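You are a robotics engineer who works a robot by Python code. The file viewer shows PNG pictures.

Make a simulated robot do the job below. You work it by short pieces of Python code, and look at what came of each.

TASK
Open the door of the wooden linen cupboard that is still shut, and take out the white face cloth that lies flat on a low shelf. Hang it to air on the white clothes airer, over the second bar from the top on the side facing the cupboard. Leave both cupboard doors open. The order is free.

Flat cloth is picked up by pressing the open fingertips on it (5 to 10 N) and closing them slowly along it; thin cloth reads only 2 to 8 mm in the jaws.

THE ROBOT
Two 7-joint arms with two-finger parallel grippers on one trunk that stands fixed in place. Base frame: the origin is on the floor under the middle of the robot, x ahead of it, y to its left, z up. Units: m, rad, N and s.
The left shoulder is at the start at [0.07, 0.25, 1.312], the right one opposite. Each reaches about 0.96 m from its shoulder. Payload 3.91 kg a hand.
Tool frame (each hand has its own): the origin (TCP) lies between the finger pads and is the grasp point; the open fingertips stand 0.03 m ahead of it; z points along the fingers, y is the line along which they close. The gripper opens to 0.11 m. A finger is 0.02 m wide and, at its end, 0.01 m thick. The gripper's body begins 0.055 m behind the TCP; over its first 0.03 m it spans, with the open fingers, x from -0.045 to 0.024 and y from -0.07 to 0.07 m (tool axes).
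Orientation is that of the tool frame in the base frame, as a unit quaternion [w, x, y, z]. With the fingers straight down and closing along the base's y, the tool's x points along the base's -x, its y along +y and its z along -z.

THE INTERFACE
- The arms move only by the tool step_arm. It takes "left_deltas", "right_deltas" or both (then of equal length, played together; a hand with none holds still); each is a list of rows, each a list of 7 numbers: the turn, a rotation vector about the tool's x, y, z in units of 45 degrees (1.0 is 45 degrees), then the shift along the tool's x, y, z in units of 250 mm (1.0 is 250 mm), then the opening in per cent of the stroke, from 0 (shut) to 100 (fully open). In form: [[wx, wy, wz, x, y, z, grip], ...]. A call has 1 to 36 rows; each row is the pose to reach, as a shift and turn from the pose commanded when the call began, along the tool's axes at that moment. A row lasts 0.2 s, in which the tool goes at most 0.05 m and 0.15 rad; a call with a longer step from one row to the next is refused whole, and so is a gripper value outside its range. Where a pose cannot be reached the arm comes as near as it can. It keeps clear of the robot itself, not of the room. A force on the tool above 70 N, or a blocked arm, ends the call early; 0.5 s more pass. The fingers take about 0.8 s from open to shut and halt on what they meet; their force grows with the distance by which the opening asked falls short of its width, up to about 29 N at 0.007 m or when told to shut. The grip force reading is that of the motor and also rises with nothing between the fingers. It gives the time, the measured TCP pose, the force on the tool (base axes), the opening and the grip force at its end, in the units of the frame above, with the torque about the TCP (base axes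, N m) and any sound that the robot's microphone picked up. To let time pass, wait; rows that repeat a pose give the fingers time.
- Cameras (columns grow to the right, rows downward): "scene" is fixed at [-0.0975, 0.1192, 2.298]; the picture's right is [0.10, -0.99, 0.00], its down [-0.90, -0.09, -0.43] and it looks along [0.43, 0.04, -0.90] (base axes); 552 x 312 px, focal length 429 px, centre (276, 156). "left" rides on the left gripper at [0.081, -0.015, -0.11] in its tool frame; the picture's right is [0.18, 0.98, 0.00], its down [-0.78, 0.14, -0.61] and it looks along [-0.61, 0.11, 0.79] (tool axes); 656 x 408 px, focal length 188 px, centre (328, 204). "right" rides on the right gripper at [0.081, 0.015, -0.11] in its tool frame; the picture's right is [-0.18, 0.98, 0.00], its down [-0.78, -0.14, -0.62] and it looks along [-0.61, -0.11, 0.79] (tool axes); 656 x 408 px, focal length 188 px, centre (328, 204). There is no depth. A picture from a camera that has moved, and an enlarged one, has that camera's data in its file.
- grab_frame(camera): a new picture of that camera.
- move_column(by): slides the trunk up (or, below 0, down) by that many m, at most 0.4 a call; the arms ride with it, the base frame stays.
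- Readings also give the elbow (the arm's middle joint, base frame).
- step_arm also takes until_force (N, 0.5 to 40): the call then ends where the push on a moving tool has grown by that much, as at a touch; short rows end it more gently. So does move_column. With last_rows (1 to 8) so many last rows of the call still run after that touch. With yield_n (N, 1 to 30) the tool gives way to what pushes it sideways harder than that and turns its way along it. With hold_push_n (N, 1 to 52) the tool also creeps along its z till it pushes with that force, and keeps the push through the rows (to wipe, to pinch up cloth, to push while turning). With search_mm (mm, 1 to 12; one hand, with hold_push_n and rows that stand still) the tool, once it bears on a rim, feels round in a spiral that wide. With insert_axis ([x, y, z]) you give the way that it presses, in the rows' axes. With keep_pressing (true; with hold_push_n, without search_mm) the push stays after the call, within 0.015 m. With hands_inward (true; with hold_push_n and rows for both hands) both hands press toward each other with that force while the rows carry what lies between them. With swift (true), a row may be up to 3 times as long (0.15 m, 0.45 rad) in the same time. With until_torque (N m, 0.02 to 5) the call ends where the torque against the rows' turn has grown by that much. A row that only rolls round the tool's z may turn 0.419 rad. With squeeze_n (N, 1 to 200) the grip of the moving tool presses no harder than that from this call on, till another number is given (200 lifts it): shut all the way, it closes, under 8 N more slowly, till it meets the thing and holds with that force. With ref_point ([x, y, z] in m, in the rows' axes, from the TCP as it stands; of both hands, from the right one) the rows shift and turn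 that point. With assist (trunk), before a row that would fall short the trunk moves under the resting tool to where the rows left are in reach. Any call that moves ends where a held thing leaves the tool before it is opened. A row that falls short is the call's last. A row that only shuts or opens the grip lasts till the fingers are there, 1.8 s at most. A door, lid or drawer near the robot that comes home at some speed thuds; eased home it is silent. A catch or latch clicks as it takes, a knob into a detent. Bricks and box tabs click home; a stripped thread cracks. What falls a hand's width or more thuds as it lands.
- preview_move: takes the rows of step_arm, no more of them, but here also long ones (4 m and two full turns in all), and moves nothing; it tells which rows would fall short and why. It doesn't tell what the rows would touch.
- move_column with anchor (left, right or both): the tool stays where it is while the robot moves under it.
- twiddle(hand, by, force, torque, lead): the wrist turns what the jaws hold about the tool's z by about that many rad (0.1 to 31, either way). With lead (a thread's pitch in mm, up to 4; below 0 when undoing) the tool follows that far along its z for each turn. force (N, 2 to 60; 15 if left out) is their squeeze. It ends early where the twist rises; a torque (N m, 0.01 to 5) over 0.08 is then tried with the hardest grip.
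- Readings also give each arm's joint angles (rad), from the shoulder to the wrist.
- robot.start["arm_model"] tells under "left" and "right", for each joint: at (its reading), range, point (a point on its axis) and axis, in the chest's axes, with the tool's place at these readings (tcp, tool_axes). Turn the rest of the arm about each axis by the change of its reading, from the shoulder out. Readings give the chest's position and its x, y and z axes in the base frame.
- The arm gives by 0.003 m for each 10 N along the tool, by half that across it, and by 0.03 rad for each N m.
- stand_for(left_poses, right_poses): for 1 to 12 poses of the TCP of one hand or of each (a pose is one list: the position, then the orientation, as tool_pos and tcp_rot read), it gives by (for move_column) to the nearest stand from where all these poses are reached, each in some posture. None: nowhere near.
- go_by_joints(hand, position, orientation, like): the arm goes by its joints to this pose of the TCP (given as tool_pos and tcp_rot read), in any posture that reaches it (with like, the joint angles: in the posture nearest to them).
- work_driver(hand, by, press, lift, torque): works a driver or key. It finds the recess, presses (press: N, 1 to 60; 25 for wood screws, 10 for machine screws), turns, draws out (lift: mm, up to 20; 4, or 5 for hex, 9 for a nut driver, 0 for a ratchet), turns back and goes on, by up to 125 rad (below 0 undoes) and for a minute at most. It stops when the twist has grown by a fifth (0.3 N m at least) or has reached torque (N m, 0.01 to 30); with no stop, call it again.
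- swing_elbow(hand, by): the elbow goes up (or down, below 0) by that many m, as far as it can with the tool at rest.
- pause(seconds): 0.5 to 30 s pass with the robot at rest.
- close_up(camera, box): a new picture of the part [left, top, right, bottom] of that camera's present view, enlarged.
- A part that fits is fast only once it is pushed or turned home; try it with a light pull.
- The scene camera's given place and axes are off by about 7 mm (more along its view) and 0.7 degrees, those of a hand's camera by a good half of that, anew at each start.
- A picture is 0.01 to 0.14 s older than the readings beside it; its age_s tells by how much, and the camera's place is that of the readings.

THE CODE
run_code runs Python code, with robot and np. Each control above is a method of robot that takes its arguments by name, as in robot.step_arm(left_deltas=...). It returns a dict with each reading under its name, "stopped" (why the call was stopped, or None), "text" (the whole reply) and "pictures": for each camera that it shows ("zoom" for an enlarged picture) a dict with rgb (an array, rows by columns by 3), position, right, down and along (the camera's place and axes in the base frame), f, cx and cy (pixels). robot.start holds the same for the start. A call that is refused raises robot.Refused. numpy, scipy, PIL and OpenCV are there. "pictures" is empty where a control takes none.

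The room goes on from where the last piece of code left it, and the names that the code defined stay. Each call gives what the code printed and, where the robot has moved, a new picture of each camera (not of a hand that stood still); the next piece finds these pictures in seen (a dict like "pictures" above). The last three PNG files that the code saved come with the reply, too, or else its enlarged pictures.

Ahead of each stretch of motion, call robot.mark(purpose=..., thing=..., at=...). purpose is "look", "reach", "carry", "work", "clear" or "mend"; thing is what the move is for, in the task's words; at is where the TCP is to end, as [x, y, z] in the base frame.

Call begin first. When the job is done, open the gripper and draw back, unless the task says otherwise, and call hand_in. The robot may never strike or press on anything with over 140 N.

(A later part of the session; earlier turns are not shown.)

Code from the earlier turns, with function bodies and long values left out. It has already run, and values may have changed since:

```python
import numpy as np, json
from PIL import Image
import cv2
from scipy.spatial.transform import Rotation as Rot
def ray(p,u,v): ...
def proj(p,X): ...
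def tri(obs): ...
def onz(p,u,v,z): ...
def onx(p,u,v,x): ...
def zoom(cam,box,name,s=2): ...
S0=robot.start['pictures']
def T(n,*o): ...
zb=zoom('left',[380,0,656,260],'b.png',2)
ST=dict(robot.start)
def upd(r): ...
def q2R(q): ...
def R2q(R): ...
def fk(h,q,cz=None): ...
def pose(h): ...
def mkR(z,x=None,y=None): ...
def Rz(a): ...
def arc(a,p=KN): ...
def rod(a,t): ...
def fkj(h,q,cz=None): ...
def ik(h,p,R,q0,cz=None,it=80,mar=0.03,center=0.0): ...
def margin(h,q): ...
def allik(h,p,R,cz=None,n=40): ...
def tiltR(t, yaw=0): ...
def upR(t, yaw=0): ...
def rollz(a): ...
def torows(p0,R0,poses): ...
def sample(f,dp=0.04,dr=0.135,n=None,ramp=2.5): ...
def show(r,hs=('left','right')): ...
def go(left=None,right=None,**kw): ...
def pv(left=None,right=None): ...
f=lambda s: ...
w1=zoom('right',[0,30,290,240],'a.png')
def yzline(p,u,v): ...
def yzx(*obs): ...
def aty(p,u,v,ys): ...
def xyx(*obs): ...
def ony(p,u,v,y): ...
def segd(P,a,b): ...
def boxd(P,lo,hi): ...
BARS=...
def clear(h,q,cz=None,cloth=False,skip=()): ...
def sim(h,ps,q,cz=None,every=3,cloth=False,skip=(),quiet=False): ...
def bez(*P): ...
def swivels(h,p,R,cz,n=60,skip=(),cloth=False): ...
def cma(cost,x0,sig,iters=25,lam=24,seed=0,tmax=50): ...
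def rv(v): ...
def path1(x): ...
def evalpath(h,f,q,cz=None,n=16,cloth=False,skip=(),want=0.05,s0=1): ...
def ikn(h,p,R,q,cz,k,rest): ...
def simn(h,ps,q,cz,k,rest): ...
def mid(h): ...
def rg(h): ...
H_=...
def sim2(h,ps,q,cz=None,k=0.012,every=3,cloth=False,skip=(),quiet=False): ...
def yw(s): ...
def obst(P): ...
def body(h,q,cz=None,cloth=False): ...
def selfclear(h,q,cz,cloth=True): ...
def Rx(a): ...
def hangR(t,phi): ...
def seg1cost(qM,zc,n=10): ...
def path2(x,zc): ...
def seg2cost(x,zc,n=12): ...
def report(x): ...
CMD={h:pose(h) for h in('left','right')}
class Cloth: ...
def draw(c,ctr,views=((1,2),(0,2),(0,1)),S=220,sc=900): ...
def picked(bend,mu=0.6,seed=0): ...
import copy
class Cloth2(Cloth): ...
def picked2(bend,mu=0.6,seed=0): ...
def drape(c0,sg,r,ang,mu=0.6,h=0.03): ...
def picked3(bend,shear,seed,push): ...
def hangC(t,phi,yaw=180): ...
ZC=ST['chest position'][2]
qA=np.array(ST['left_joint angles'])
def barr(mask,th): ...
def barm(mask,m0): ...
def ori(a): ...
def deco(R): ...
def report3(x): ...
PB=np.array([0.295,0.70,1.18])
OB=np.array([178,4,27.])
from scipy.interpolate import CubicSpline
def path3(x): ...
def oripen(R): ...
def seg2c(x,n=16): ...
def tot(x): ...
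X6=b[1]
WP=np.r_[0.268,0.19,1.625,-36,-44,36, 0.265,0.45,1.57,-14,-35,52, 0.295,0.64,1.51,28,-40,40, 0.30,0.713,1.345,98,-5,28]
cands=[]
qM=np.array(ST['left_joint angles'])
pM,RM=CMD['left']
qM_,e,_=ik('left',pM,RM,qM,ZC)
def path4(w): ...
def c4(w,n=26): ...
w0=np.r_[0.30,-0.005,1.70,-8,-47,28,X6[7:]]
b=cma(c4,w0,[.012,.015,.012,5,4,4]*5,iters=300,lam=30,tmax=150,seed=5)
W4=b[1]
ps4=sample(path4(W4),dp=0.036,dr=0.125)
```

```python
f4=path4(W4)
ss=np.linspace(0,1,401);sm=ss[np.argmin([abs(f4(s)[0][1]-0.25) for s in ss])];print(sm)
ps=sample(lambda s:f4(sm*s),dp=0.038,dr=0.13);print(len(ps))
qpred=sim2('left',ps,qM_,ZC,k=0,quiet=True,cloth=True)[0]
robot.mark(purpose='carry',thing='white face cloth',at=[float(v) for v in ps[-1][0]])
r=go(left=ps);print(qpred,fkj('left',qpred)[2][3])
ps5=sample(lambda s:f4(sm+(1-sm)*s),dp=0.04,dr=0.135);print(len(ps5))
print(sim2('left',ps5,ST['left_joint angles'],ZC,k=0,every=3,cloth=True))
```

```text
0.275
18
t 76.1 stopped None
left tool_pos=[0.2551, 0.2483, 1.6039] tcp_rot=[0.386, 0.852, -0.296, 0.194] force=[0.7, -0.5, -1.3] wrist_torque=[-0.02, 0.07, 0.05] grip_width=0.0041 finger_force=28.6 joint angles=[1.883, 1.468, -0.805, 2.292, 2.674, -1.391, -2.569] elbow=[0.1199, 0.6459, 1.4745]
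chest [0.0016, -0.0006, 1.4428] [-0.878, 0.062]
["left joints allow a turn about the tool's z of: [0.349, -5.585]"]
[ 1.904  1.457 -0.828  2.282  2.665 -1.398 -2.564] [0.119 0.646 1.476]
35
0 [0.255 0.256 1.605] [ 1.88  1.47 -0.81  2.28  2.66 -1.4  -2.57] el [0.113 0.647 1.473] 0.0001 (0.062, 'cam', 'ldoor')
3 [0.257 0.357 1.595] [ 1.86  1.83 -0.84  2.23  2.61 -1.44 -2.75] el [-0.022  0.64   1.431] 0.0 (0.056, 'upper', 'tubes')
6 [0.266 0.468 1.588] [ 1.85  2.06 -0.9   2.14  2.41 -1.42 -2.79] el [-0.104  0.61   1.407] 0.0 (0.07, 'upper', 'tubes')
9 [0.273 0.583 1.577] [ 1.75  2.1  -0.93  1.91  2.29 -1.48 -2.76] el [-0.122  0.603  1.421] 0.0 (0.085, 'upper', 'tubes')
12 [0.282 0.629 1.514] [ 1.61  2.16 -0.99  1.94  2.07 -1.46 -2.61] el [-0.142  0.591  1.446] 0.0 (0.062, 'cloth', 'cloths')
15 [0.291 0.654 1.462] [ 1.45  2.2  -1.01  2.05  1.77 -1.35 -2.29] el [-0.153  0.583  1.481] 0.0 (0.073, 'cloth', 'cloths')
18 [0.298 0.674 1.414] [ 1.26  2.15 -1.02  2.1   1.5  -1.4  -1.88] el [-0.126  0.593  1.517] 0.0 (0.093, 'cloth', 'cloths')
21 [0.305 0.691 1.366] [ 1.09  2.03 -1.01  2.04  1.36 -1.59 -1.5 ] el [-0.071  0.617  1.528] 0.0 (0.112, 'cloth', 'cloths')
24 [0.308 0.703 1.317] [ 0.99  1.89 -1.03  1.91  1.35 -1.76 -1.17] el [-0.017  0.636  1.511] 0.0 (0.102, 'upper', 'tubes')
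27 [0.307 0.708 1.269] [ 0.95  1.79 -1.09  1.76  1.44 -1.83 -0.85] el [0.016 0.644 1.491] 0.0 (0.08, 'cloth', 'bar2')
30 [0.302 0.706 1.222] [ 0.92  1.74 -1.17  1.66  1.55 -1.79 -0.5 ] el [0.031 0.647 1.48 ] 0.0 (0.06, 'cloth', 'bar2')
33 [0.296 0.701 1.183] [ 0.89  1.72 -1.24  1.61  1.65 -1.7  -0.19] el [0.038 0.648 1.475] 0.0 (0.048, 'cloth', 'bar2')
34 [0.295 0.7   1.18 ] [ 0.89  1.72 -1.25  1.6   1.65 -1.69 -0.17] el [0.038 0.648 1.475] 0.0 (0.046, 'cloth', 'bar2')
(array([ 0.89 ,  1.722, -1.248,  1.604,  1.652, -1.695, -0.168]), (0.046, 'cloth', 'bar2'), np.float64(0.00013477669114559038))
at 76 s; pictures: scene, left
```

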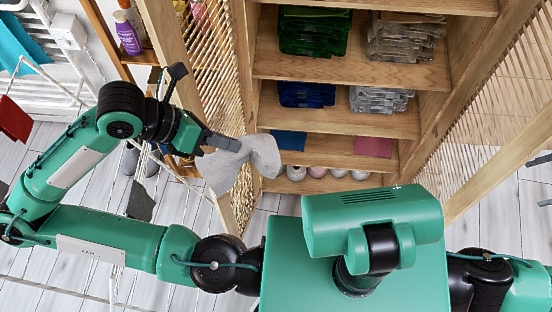

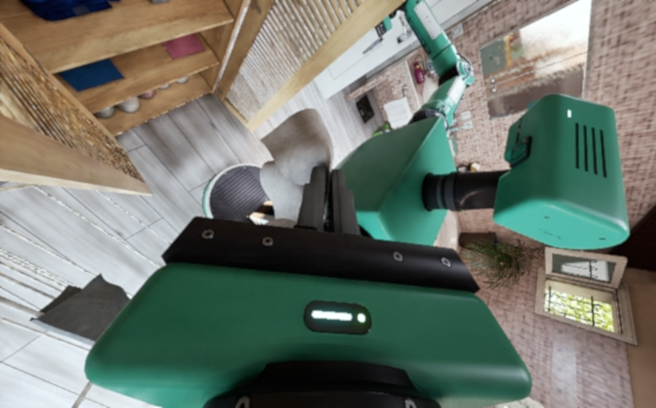

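```python
c1=zoom('scene',[175,115,300,210],'a.png')
c2=zoom('left',[0,190,200,370],'b.png')
t=pv(left=ps5)
if 'short' not in t:
    robot.mark(purpose='carry',thing='white face cloth',at=[float(v) for v in PB])
    r=go(left=ps5)
    c3=zoom('scene',[70,130,210,270],'c.png')
```

```text
every row is in reach
t 84.9 stopped None
left tool_pos=[0.2945, 0.6978, 1.1713] tcp_rot=[-0.236, 0.028, 0.971, -0.034] force=[-0.1, 0.7, 0.8] wrist_torque=[-0.03, -0.04, -0.1] grip_width=0.0042 finger_force=28.0 joint angles=[1.025, 1.723, -1.384, 1.613, 1.639, -1.689, -0.171] elbow=[0.0372, 0.6461, 1.4703]
chest [0.0032, -0.0001, 1.445] [-0.878, 0.062]
["left joints allow a turn about the tool's z of: [2.793, -3.142]"]
at 85 s; pictures: scene, left, a.png, b.png, c.png
```

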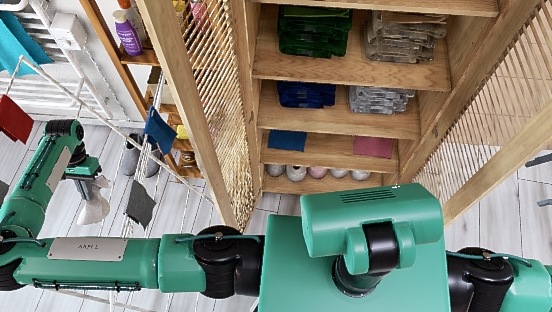

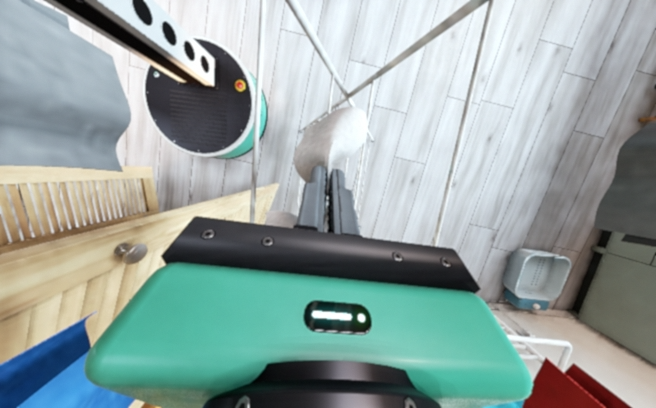

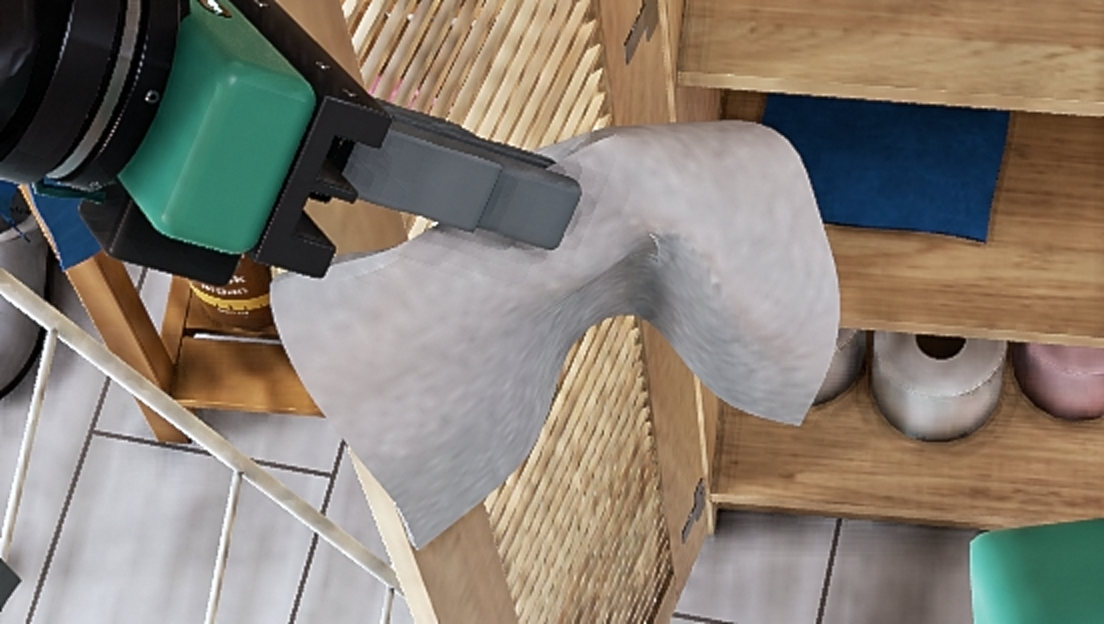

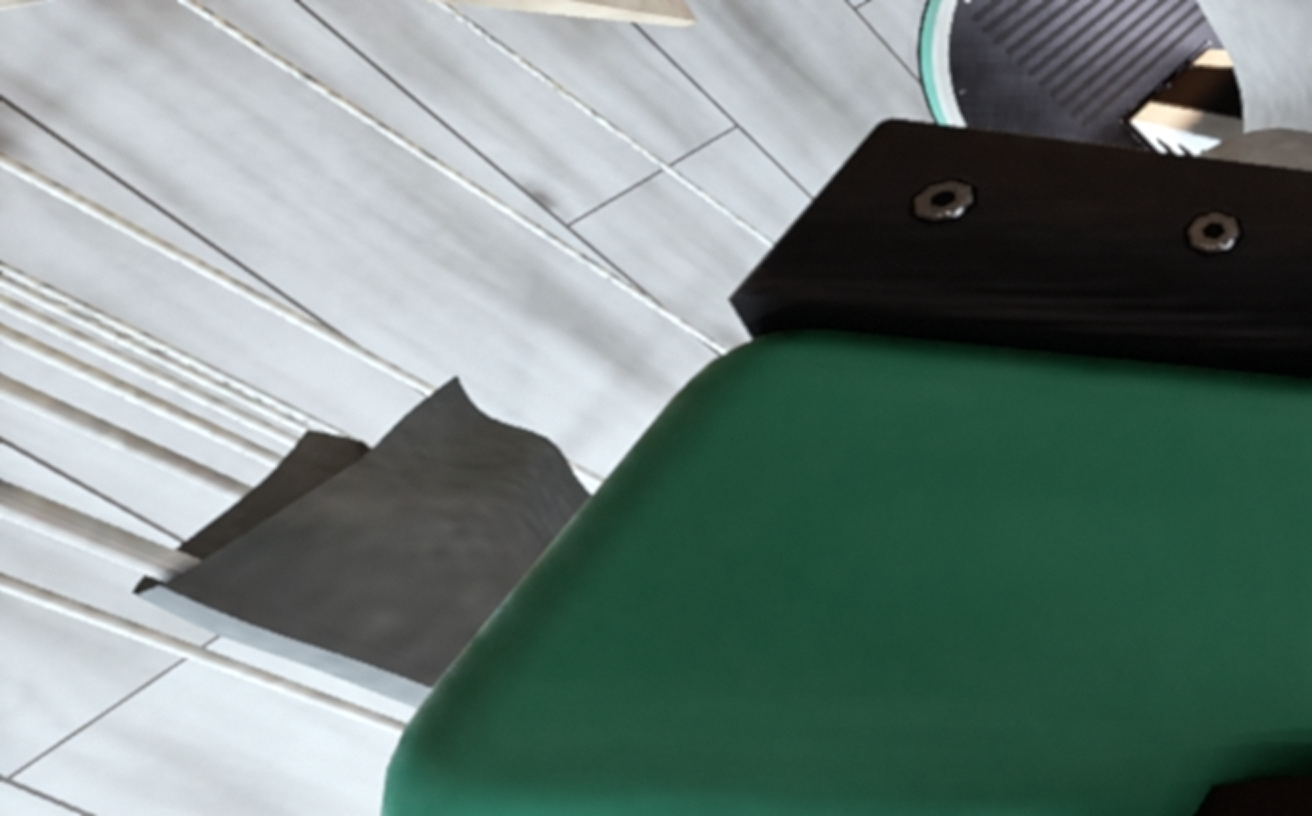

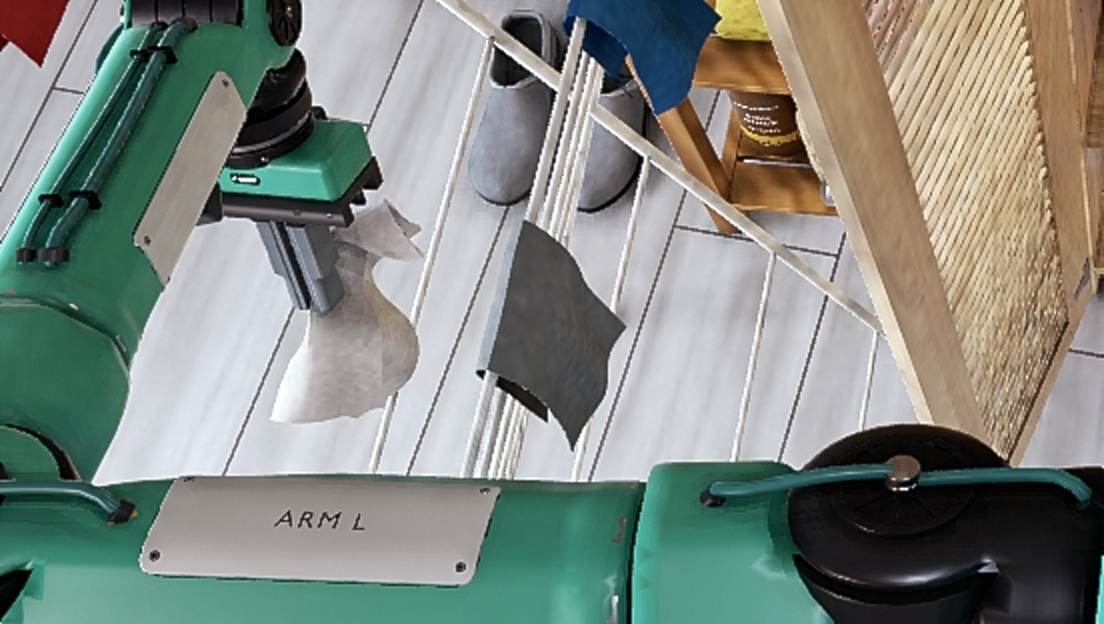

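```python
np.set_printoptions(precision=4,suppress=True,linewidth=190)
S6=dict(seen)
d1=zoom('left',[170,0,530,240],'a.png')
d2=zoom('left',[0,0,330,408],'b.png')
d3=zoom('scene',[60,160,170,235],'c.png')
print(d1['position'],pose('left')[0],CMD['left'][0])
```

```text
[0.2721 0.6946 1.3091] [0.2945 0.6978 1.1713] [0.2945 0.6978 1.1713]
at 85 s; pictures: a.png, b.png, c.png
```

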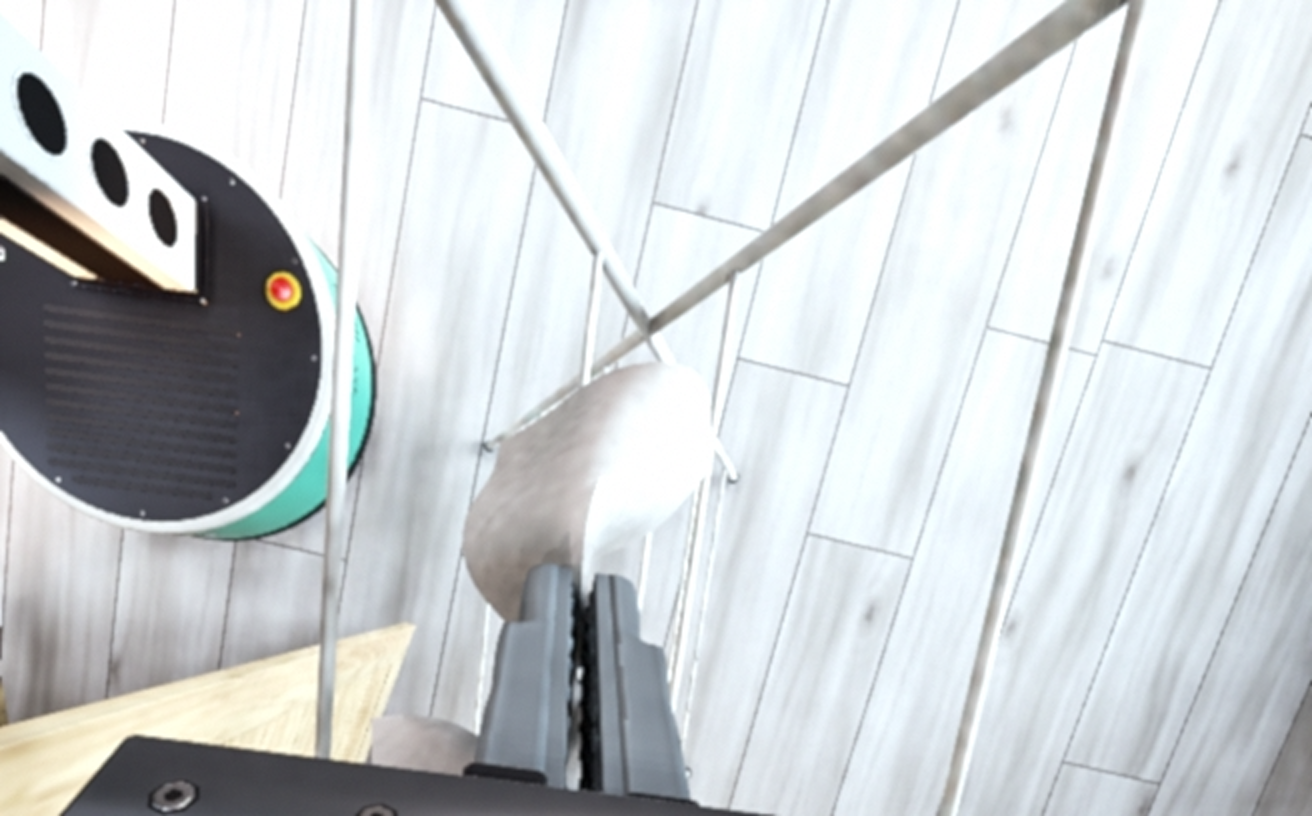

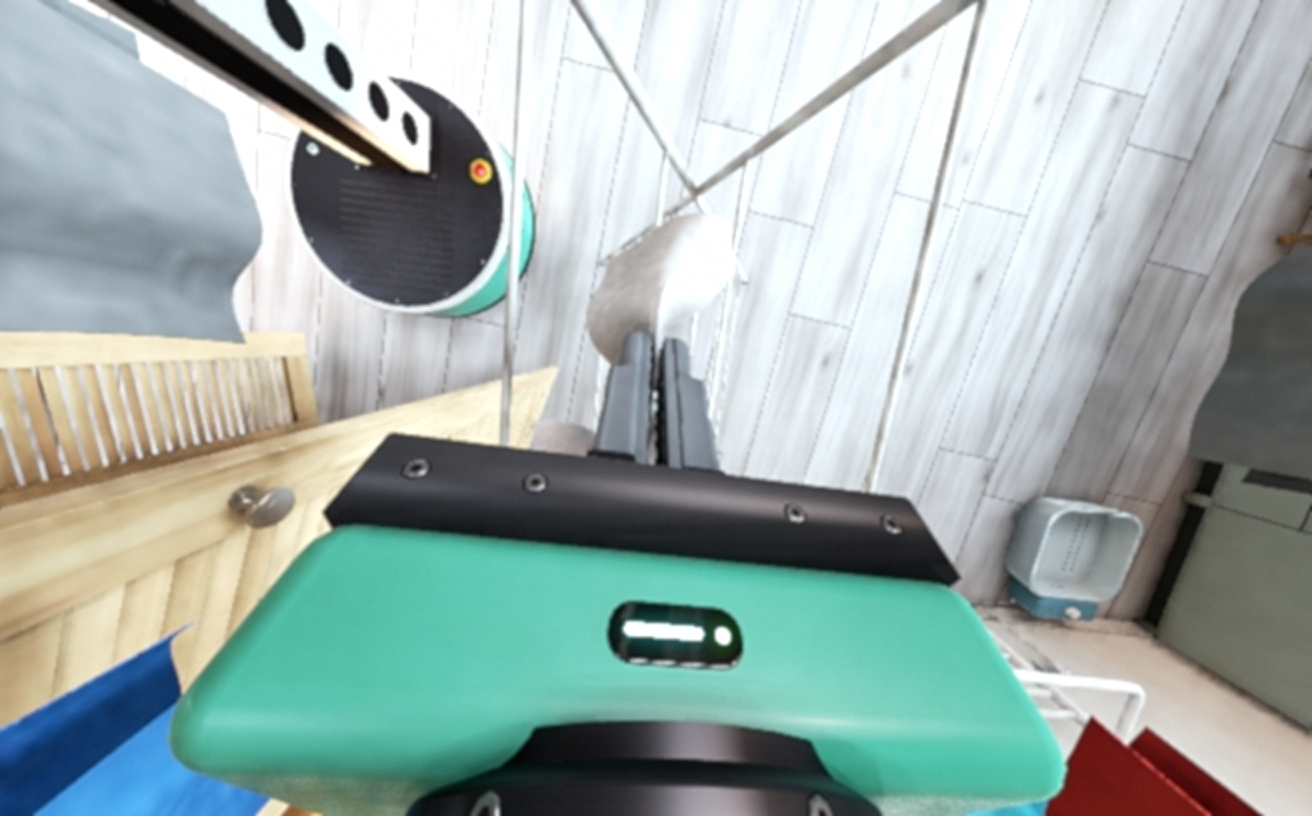

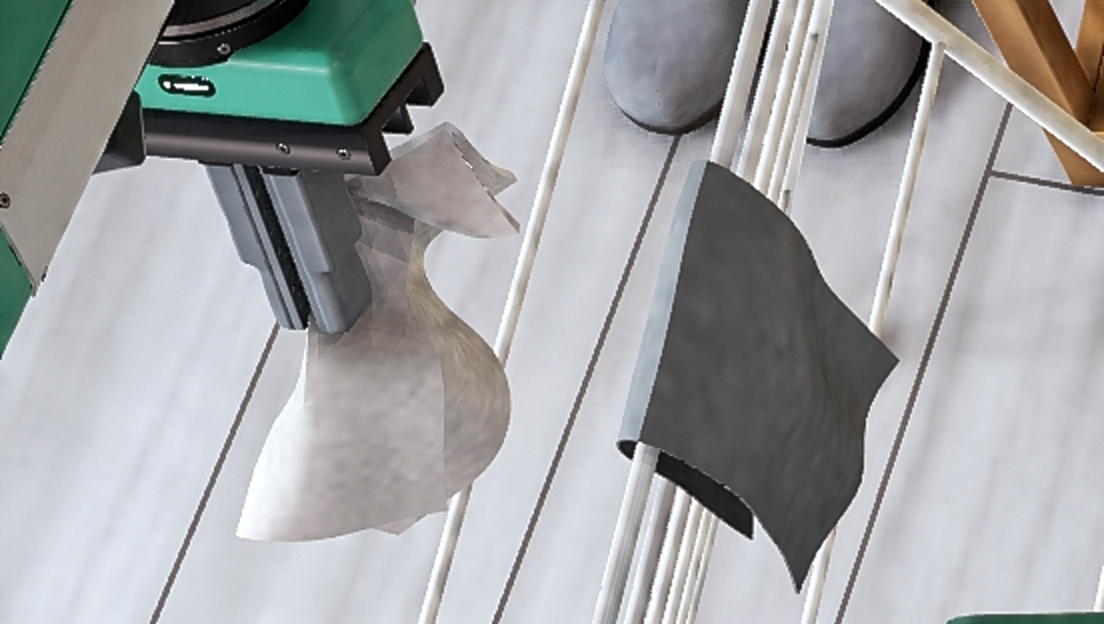

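```python
print('bar2',yzx((d1,354,10),(zb,1150,130)),yzx((d1,323,750),(zb,830,515)),yzx((d1,323,750),(c2,240,488)),yzx((d1,340,380),(c2,2,383)),yzx((d1,340,380),(zb,830,515),(c2,120,435)))
print('bar1',yzx((zb,1100,665),(c2,100,530)), aty(c2,100,530,[0.5,0.51,0.52]))
print('A2',yzx((d1,1040,400),(zb,1040,622)),onx(d1,1133,2,0.06))
print('B3',yzx((d1,592,300),(w1,130,113)),onx(d1,600,255,0.06),'A3',yzx((d1,725,330),(w1,205,155)),onx(d1,733,275,0.06))
T('grey inner far corner',(d2,245,342),(c2,308,432),(zb,1079,307))
T('grey outer far corner',(c2,457,378),(zb,1046,253))
T('grey top far',(c2,140,588),(d3,703,163))
T('blue outer near corner',(d2,192,625),(zb,812,542))
print('grey inner edge',ony(d2,245,342,0.53),ony(d2,262,235,0.54),ony(d2,2,330,0.52),'blue',ony(d2,170,640,0.5),ony(d2,180,693,0.525),ony(d2,30,810,0.52))
print('bar dia',14/d1['f']*np.dot(onz(d1,323,750,1.06)-d1['position'],d1['along']))
p,R=pose('left');print('tip',p+R@[0,0,0.03],proj(d1,p+R@[0.01,0,0.03]),proj(d3,p+R@[0.01,0,0.03]))
```

```text
bar2 (array([0.5984, 1.059 ]), [-0.0, 0.0]) (array([0.5992, 1.0568]), [0.0, 0.0]) (array([0.5998, 1.0584]), [-0.0, -0.0]) (array([0.5996, 1.0589]), [-0.0, 0.0]) (array([0.5994, 1.0574]), [-0.0003, -0.0006, 0.0008])
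bar1 (array([0.518 , 1.2904]), [-0.0, -0.0]) [1.328, 1.307, 1.286]
A2 (array([0.851 , 1.0658]), [-0.0, 0.0]) [0.06   0.8584 1.0532]
B3 (array([0.6819, 0.8548]), [-0.0, 0.0]) [0.06   0.6831 0.8295] A3 (array([0.7821, 0.7856]), [-0.0, 0.0]) [0.06   0.775  0.8271]
grey inner far corner [0.2949 0.5322 1.1555] [0.0012 0.0018 0.0011]
grey outer far corner [0.2785 0.4983 1.15  ] [0.0003 0.0003]
grey top far [0.291  0.5384 1.258 ] [0.0038 0.0038]
blue outer near corner [0.4332 0.4941 1.1545] [0.0024 0.0024]
grey inner edge [0.294  0.53   1.1543] [0.252  0.54   1.1546] [0.2914 0.52   1.2055] blue [0.4267 0.5    1.1662] [0.4319 0.525  1.1838] [0.4382 0.52   1.2175]
bar dia 0.0056531202973733605
tip [0.2807 0.6962 1.1447] [588.6707 573.3569] [320.5322 286.9718]
at 85 s; pictures: none, as the robot has not moved
```

```python
def picked4(bend,shear,seed):
    c=Cloth(bend=bend,mu=0.6);c.G=[(a,b,l,1 if kk==1 else shear) for a,b,l,kk in c.G]
    c.floor=0;n=c.n;I=np.arange(n*n).reshape(n,n);g=np.random.default_rng(seed);c.x[:,2]+=g.uniform(0,1e-3,n*n)
    c.pin=np.r_[I[6,1:6]];c.w[c.pin]=0;a=c.x[c.pin].copy();h=c.h
    def fold(s):
        th=s*1.3;k=np.array([2,1,0,-1,-2]);b=a.copy();b[:,1]=k*h*np.cos(th);b[:,2]=(2-abs(k))*h*np.sin(th);return b
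    c.run(0.4,fold);c.loc=fold(1);c.floor=None
    for i in range(700):
        c.v[(abs(c.U)<0.02)&(c.V>0.09),1]+=0.025;c.v[(abs(c.U)>0.055)&(c.V>0.09),1]-=0.012;c.step(c.loc)
    c.run(0.7,lambda s:c.loc);return c
def drape2(c0,h,r,ang,mu=0.45):
    c=copy.deepcopy(c0);c.mu=mu;st=np.array([0,-0.09,0.085]);c.x+=st;c.bar=np.zeros(2)
    en=np.array([0,r*np.cos(np.radians(ang)),r*np.sin(np.radians(ang))])
    cs=CubicSpline([0,.4,.6,.8,1],[st,[0,-0.025,h+0.005],[0,0.01,h],[0,0.75*en[1],0.7*h],en],bc_type='natural')
    c.run(1.6,lambda s:c.loc+cs(3*s*s-2*s**3));c.run(0.2,lambda s:c.loc+en);held=copy.deepcopy(c)
    c.w[:]=1;c.pin=np.zeros(0,int);c.run(0.7);return held,c
C4=[picked4(b,sh,i) for i,(b,sh) in enumerate([(0.0002,0.15),(0.0006,0.3),(0.0003,0.8)])]
ims=[]
for c0 in C4:
    row=[np.array(draw(c0,np.array([0,0,-0.05]),S=150,sc=750))];out=[]
    for h in(0.03,0.055):
        for r_ in(0.04,0.052,0.065):
            held,c=drape2(c0,h,r_,0)
            out.append((h,r_,round(float(c.x[:,2].mean()),3),round(float((c.x[:,1]>0).mean()),2),round(float(np.ptp(c.x[:,0])),3)))
            if r_==0.052:row.append(np.array(draw(c,np.array([0,0,-0.04]),S=150,sc=750)))
    print(out);ims.append(np.hstack(row))
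Image.fromarray(np.vstack(ims)).save('b.png')
```

```text
[(0.03, 0.04, -0.605, 0.12, 0.165), (0.03, 0.052, -0.031, 0.61, 0.157), (0.03, 0.065, -0.036, 0.72, 0.17), (0.055, 0.04, -0.016, 0.53, 0.166), (0.055, 0.052, -0.03, 0.63, 0.141), (0.055, 0.065, -0.375, 0.84, 0.146)]
[(0.03, 0.04, -0.009, 0.44, 0.161), (0.03, 0.052, -0.03, 0.64, 0.158), (0.03, 0.065, -0.038, 0.77, 0.17), (0.055, 0.04, -0.029, 0.57, 0.17), (0.055, 0.052, -0.162, 1.0, 0.193), (0.055, 0.065, -0.158, 1.0, 0.217)]
[(0.03, 0.04, -0.033, 0.54, 0.176), (0.03, 0.052, -0.037, 0.62, 0.176), (0.03, 0.065, -0.653, 0.31, 0.186), (0.055, 0.04, -0.034, 0.53, 0.179), (0.055, 0.052, -0.038, 0.67, 0.184), (0.055, 0.065, -0.659, 0.31, 0.179)]
at 85 s; pictures: b.png
```

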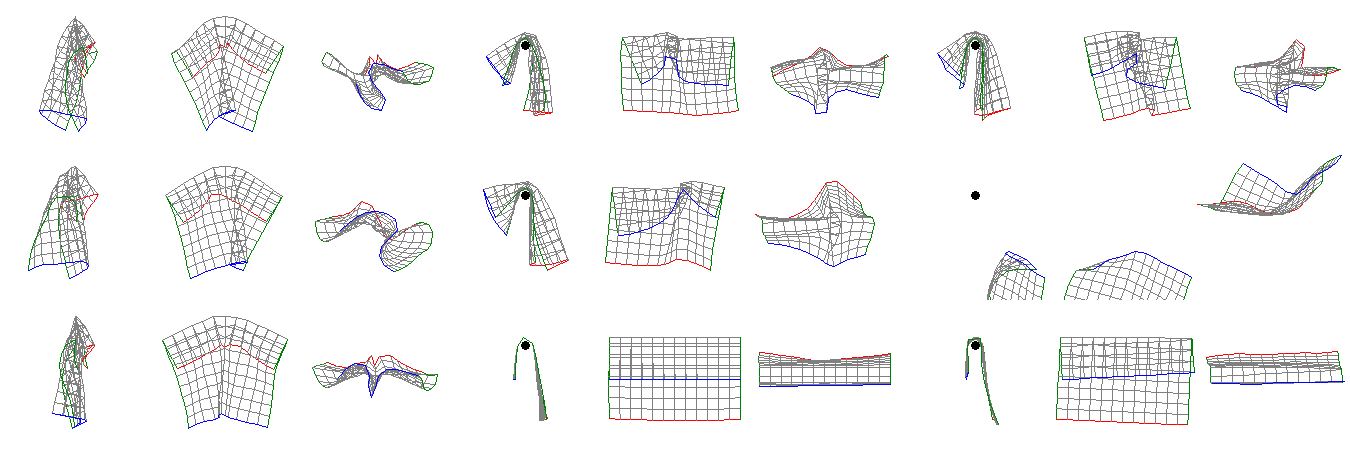

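```python
BY,BZ=0.599,1.058
BARS[0]=(0.518,1.29);BARS[1]=(BY,BZ)
_ob2=obst
def obst(P):
    D=_ob2(P);D['cloths']=np.minimum(boxd(P,[0.19,0.49,1.15],[0.297,0.541,1.305]),boxd(P,[0.423,0.49,1.15],[0.52,0.538,1.305]));return D
p0,R0=CMD['left'];TIP=np.array([-0.003,0,0.029]);t0_=p0+R0@TIP;o0=deco(R0);o0[0]%=360;print(t0_,o0)
Wp=np.array([np.r_[t0_,o0],[0.286,BY+0.04,BZ+0.056,179,9,30],[0.287,BY+0.0,BZ+0.043,180,14,32],[0.287,BY-0.033,BZ+0.028,180,18,34],[0.287,BY-0.046,BZ+0.0,180,19,34]])
cs=CubicSpline([0,0.36,0.6,0.81,1],Wp,bc_type='natural')
def fd(s):
    v=cs(s);R=ori(v[3:]);return v[:3]-R@TIP,R,0
psd=sample(fd,dp=0.012,dr=0.05,ramp=2.5);print(len(psd))
q,w,e=sim2('left',psd,ST['left_joint angles'],k=0,every=2);print(w,e)
t=pv(left=psd)
if 'short' not in t and w[0]>0.005:
    robot.mark(purpose='carry',thing='white face cloth over the second bar of the airer',at=[float(v) for v in psd[-1][0]])
    r=go(left=psd);print(psd[-1][0])
    e1=zoom('scene',[85,160,185,240],'a.png')
    e2=zoom('left',[190,40,500,250],'b.png')
```

```text
[0.2838 0.6961 1.1442] [177.7976   4.5429  27.2342]
17
0 [0.295 0.696 1.17 ] [ 1.02  1.71 -1.39  1.61  1.64 -1.7  -0.17] el [0.039 0.649 1.467] 0.0 (0.072, 'upper', 'tubes')
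2 [0.296 0.68  1.16 ] [ 1.01  1.7  -1.4   1.63  1.66 -1.69 -0.13] el [0.044 0.65  1.464] 0.0002 (0.07, 'upper', 'tubes')
4 [0.297 0.66  1.149] [ 1.    1.68 -1.41  1.65  1.68 -1.68 -0.1 ] el [0.051 0.65  1.46 ] 0.0002 (0.067, 'body', 'cloths')
6 [0.298 0.639 1.139] [ 0.99  1.66 -1.43  1.67  1.72 -1.67 -0.07] el [0.058 0.651 1.455] 0.0002 (0.052, 'body', 'cloths')
8 [0.299 0.617 1.13 ] [ 0.99  1.64 -1.44  1.69  1.77 -1.67 -0.05] el [0.065 0.651 1.451] 0.0002 (0.04, 'body', 'cloths')
10 [0.3   0.595 1.123] [ 0.98  1.61 -1.45  1.7   1.81 -1.66 -0.03] el [0.073 0.651 1.445] 0.0002 (0.029, 'body', 'cloths')
12 [0.301 0.575 1.112] [ 0.97  1.58 -1.47  1.71  1.84 -1.65 -0.02] el [0.082 0.651 1.438] 0.0002 (0.023, 'body', 'cloths')
14 [0.301 0.564 1.091] [ 0.94  1.55 -1.49  1.7   1.85 -1.61 -0.02] el [0.091 0.65  1.431] 0.0002 (0.021, 'body', 'cloths')
16 [0.301 0.561 1.082] [ 0.93  1.54 -1.5   1.7   1.85 -1.59 -0.03] el [0.095 0.65  1.427] 0.0 (0.021, 'body', 'cloths')
(0.021, 'body', 'cloths') 0.0001929772099618567
every row is in reach
t 89.1 stopped None
left tool_pos=[0.302, 0.5614, 1.0845] tcp_rot=[-0.287, 0.045, 0.944, -0.155] force=[0.1, -0.1, -0.2] wrist_torque=[0.14, 0.0, -0.04] grip_width=0.0042 finger_force=28.7 joint angles=[0.899, 1.555, -1.456, 1.712, 1.845, -1.583, -0.016] elbow=[0.0905, 0.6519, 1.4324]
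chest [0.0032, -0.0006, 1.445] [-0.878, 0.062]
["left joints allow a turn about the tool's z of: [2.967, -2.967]"]
[0.3007 0.5614 1.0823]
at 90 s; pictures: scene, left, a.png, b.png
```

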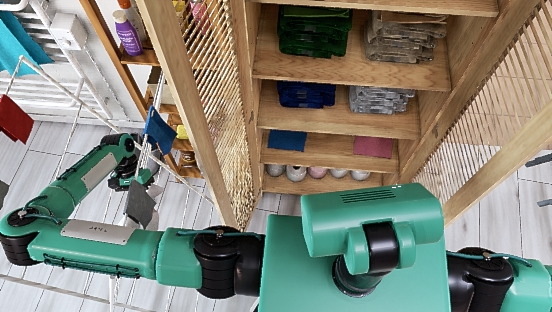

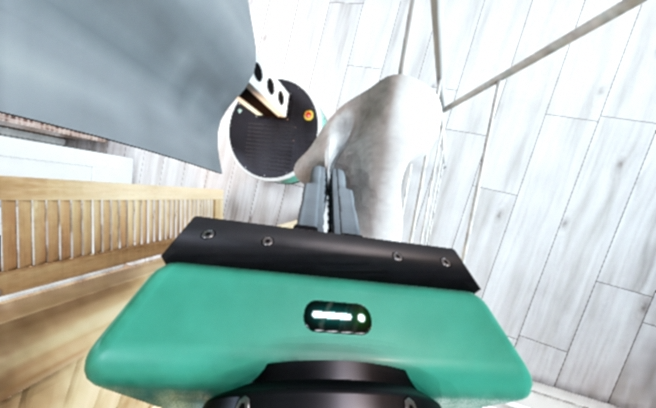

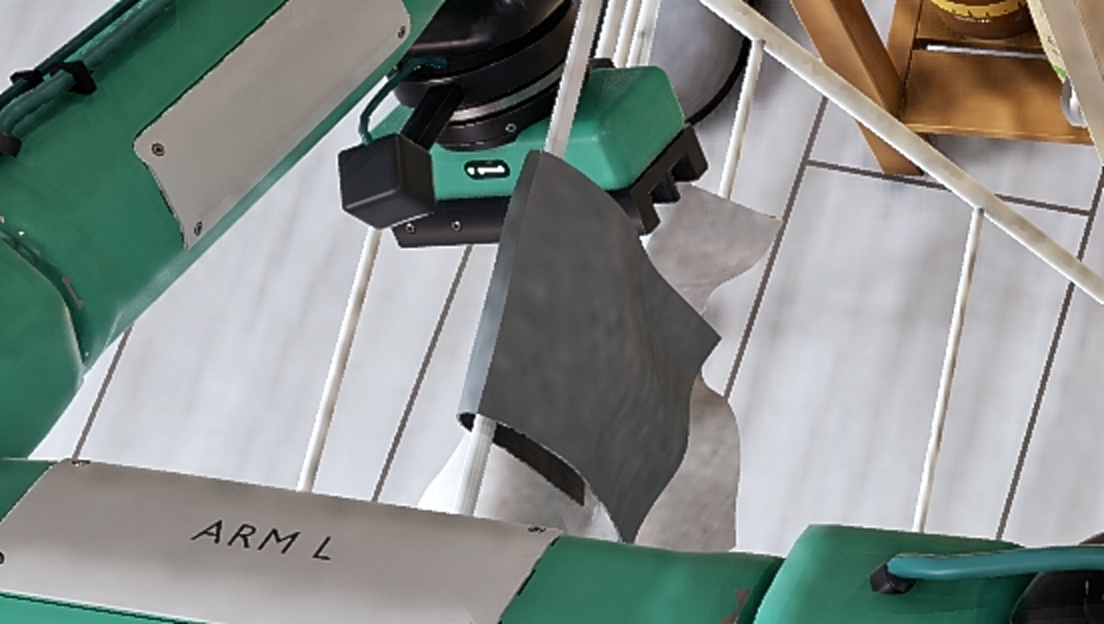

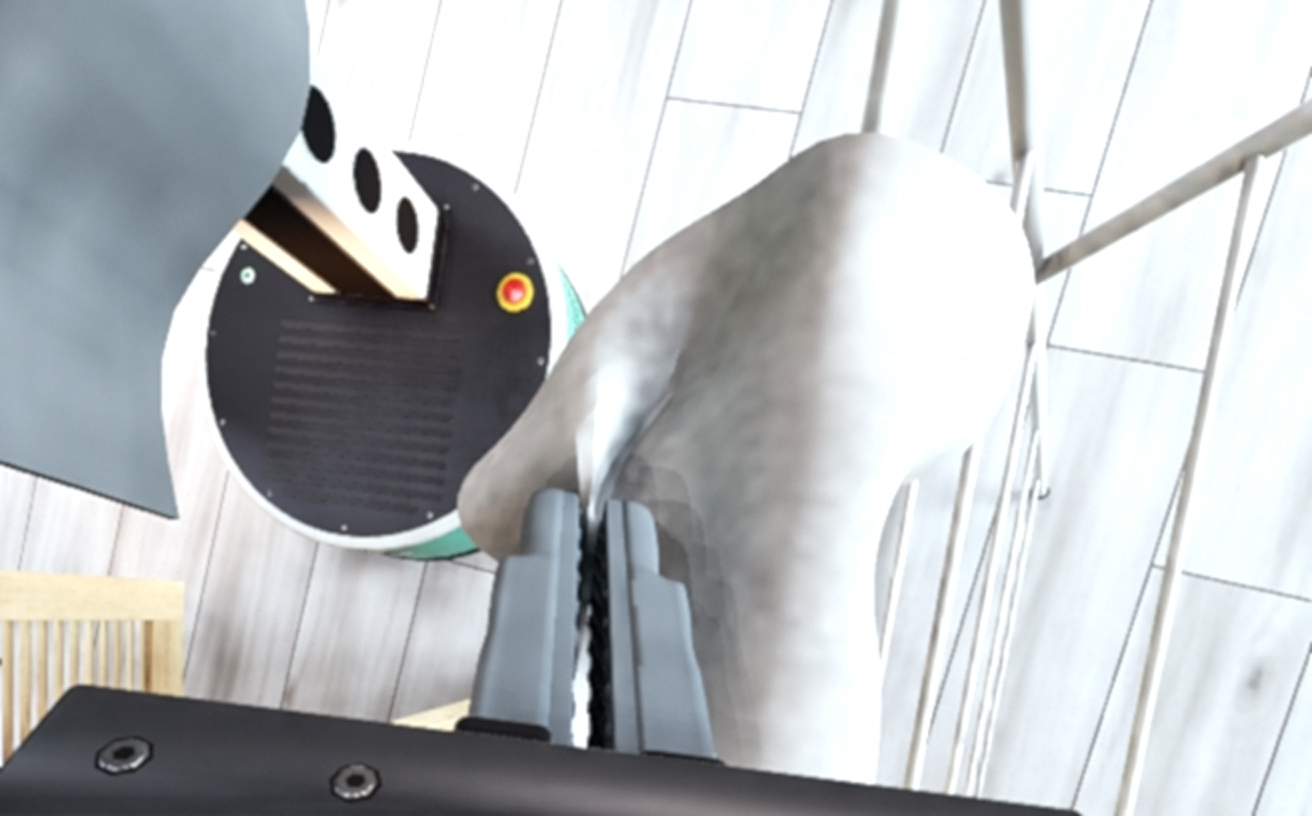

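```python
p,R=pose('left');print('tip',p+R@TIP)
print(yzx((e2,880,60),(d1,354,10)),yzx((e2,880,60),(zb,830,515)))
for nm,(u,v) in dict(cross=(868,133),lobe=(1035,290),neck=(900,490),rear=(880,770),left=(460,500)).items(): print(nm,onz(e2,u,v,1.065),onz(e2,u,v,1.03))
im=e2['rgb'].copy()
for x in np.arange(0.1,0.4,0.02):
    u,v=proj(e2,[x,BY,BZ]);cv2.circle(im,(int(u),int(v)),4,(255,0,0),-1)
im=(255*(im/255.)**2.5).astype(np.uint8);Image.fromarray(im).save('a.png')
e3=zoom('scene',[110,175,180,250],'b.png')
```

```text
tip [0.2884 0.5531 1.0601]
(array([0.5955, 1.0516]), [0.0, -0.0]) (array([0.5952, 1.0605]), [-0.0, 0.0])
cross [0.1994 0.5951 1.065 ] [0.1775 0.5965 1.03  ]
lobe [0.2278 0.6302 1.065 ] [0.2122 0.6396 1.03  ]
neck [0.2678 0.6127 1.065 ] [0.2613 0.6182 1.03  ]
rear [0.3236 0.6184 1.065 ] [0.3297 0.6251 1.03  ]
left [0.2812 0.5206 1.065 ] [0.2777 0.5052 1.03  ]
at 90 s; pictures: a.png, b.png
```

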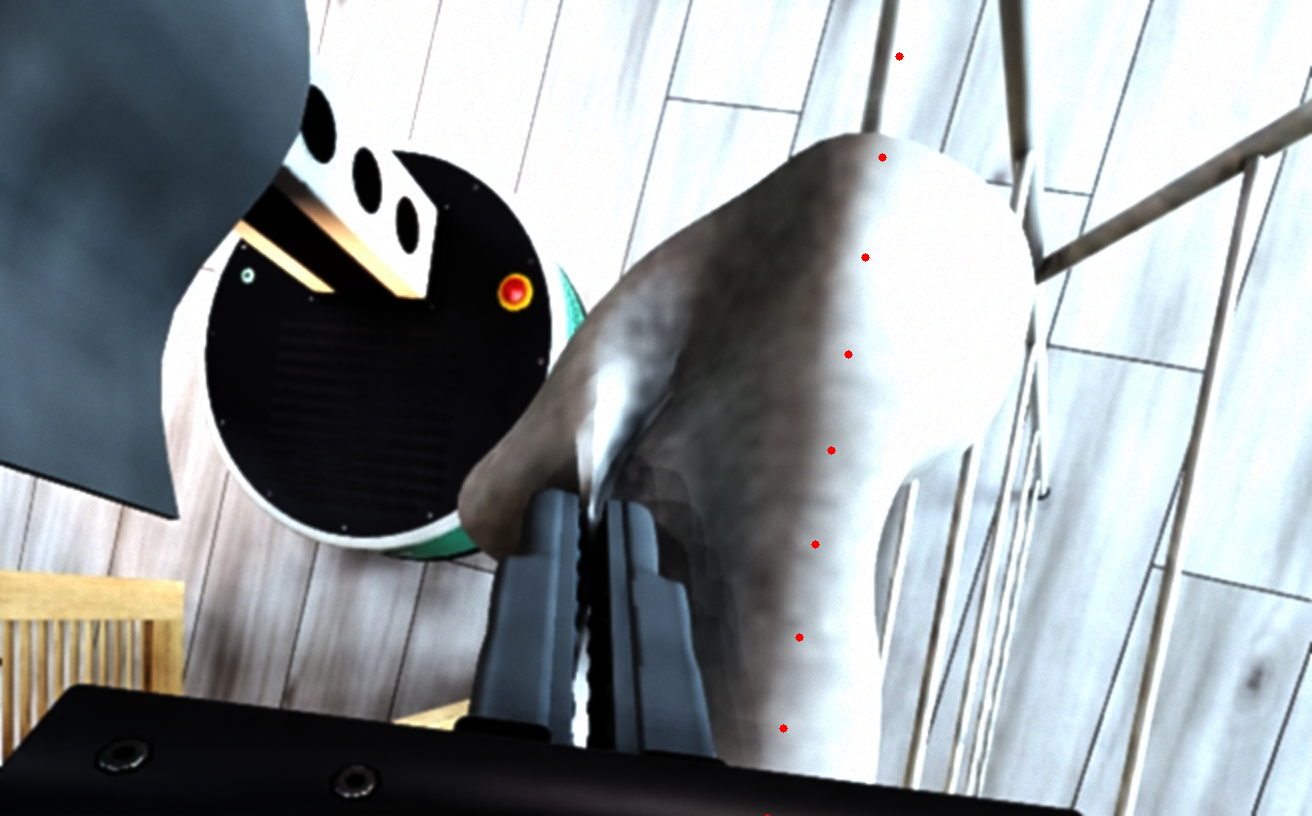

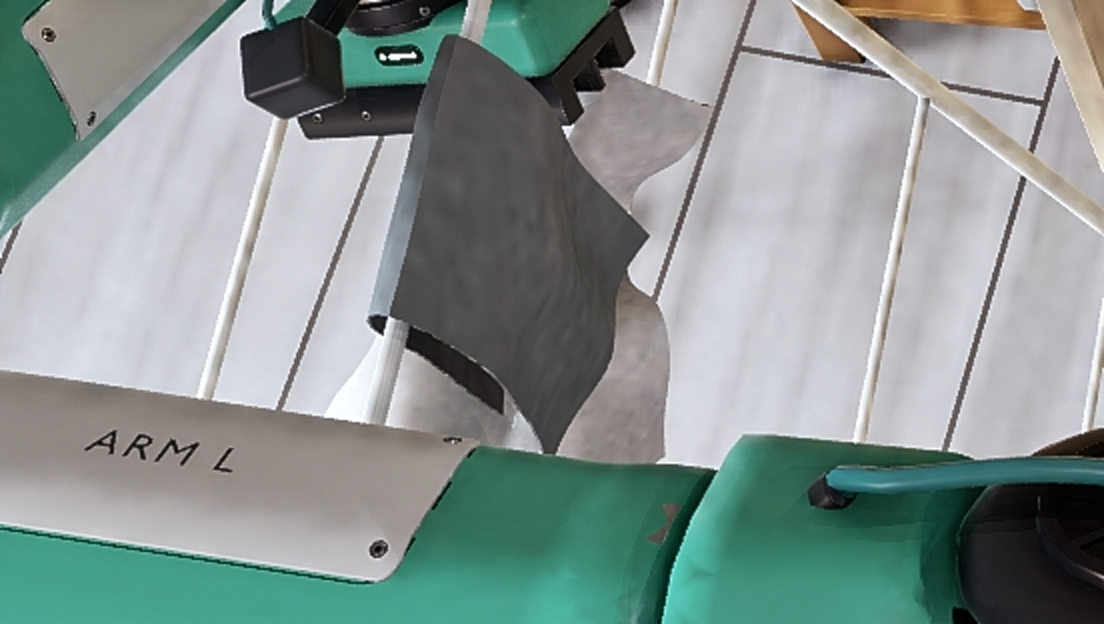

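```python
p0,R0=CMD['left']
a=p0+np.array([0,0.001,-0.012]);yy=R0[:,1]*np.sign(-R0[1,1]);print(yy)
ps=[(p0+(a-p0)*s,R0,0) for s in(0.3,0.7,1)]+[(a+yy*0.009*s,R0,4+28*s) for s in(0.2,0.45,0.75,1,1,1)]
robot.mark(purpose='clear',thing='white face cloth',at=[float(v) for v in ps[-1][0]])
r=go(left=ps)
g1=zoom('scene',[95,165,185,250],'a.png')
g2=zoom('left',[190,40,500,250],'b.png')
```

```text
[-0.     -0.9455  0.3256]
t 91.4 stopped None
left tool_pos=[0.3017, 0.5532, 1.0764] tcp_rot=[-0.286, 0.047, 0.944, -0.157] force=[-0.1, 0.0, -0.2] wrist_torque=[0.05, -0.02, 0.05] grip_width=0.0351 finger_force=0.1 joint angles=[0.885, 1.541, -1.459, 1.714, 1.845, -1.559, -0.009] elbow=[0.0972, 0.649, 1.4267]
chest [0.0034, -0.0005, 1.445] [-0.878, 0.062]
["left joints allow a turn about the tool's z of: [2.967, -2.967]"]
at 92 s; pictures: scene, left, a.png, b.png
```

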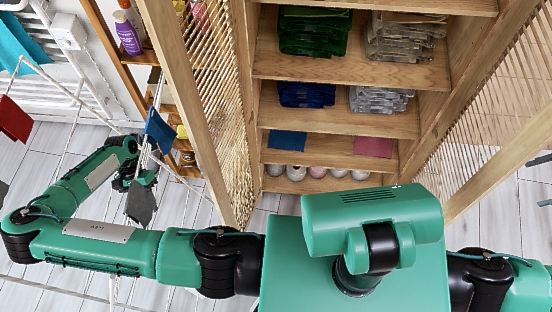

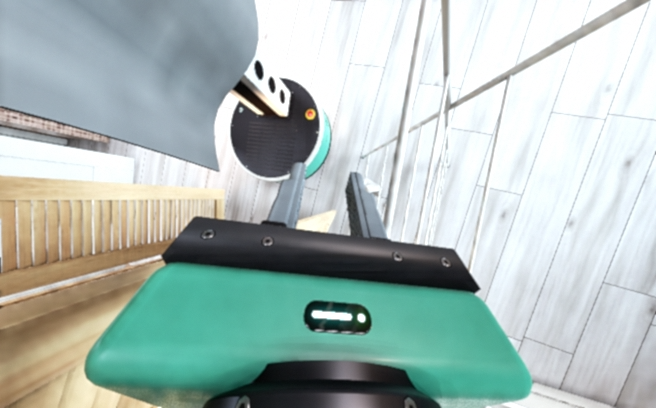

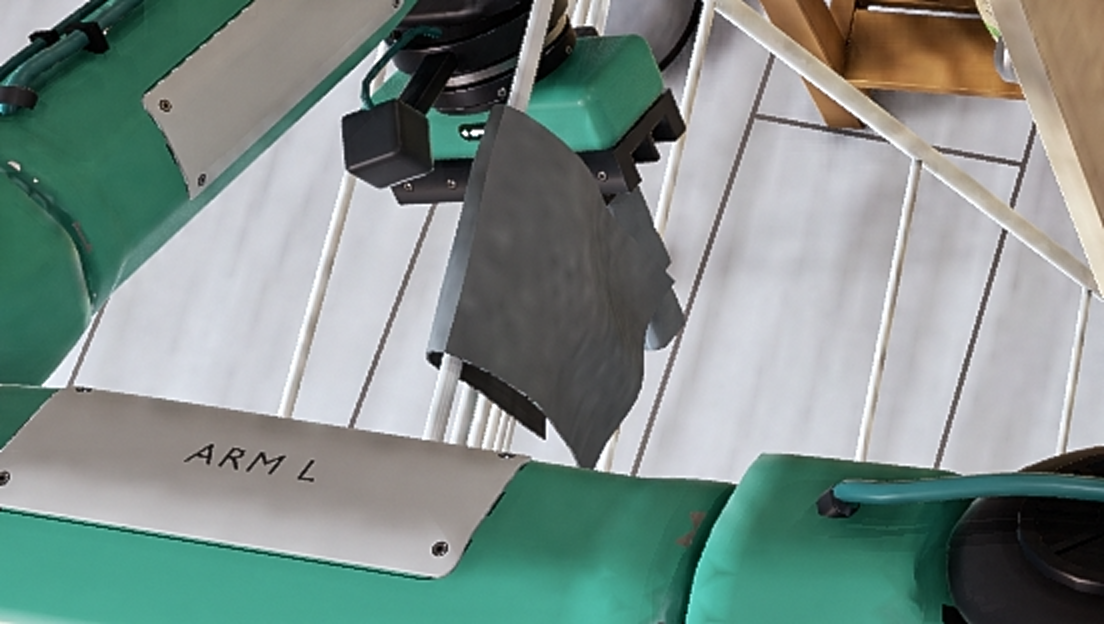

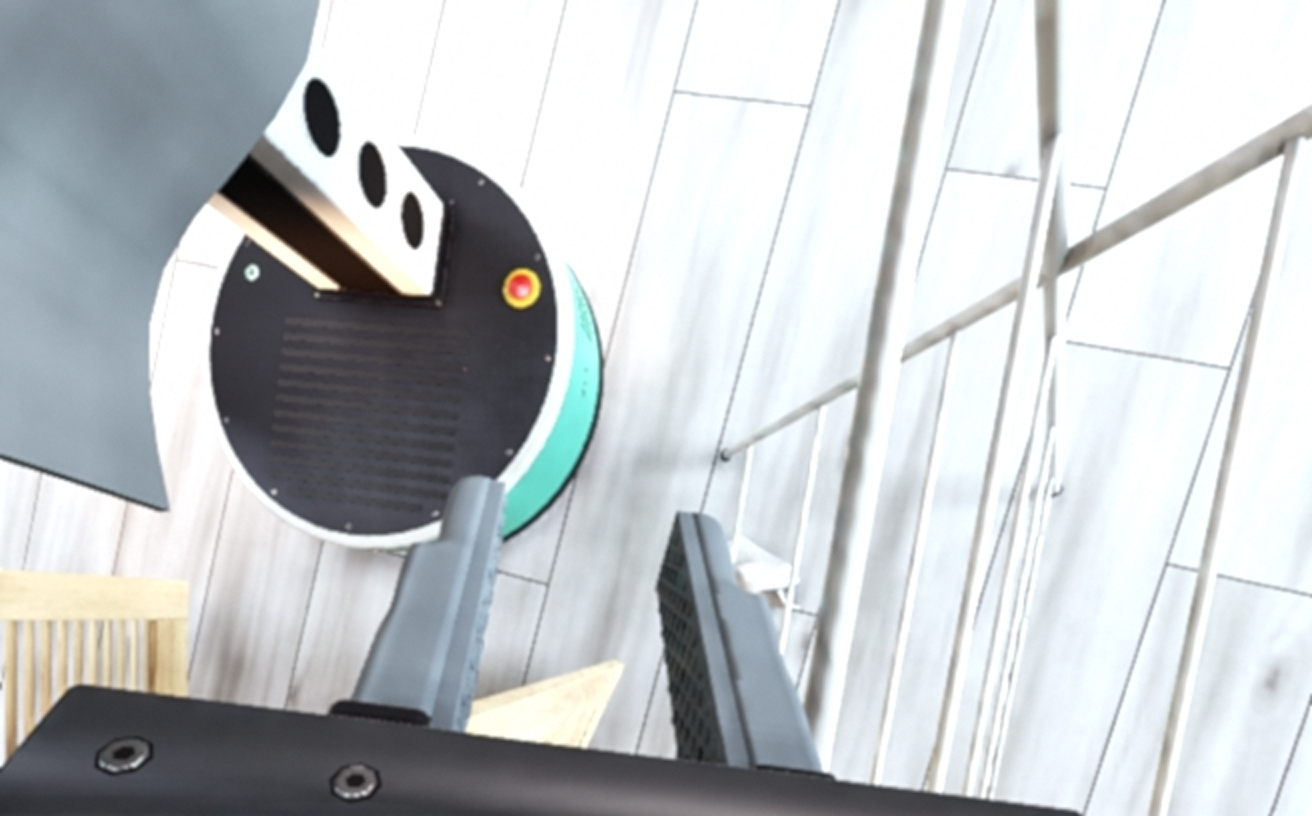

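```python
print(r['text'][-300:])
h1=zoom('left',[320,145,420,225],'a.png')
Image.fromarray((255*(h1['rgb']/255.)**2.5).astype(np.uint8)).save('a.png')
h2=zoom('scene',[150,180,260,250],'b.png')
for z in(0,0.13,0.36):print(z,onz(g2,765,570,z),proj(S0['scene'],onz(g2,765,570,z)))
```

```text
2, 1.475, -0.728, 1.527, -1.958]
right_elbow: [0.0827, -0.6497, 1.4408]
left joints allow a turn about the tool's z of: [2.967, -2.967]
trunk travel left (down, up): [-0.878, 0.062]
chest position: [0.0034, -0.0005, 1.445]
chest axes: [[1.0, 0.0, -0.0021], [0.0, 1.0, 0.0001], [0.0021, -0.0001, 1.0]]
0 [0.2259 0.581  0.    ] [194.0705 281.7967]
0.13 [0.2333 0.5812 0.13  ] [189.7718 275.9094]
0.36 [0.2466 0.5815 0.36  ] [180.9122 263.7755]
at 92 s; pictures: a.png, b.png
```

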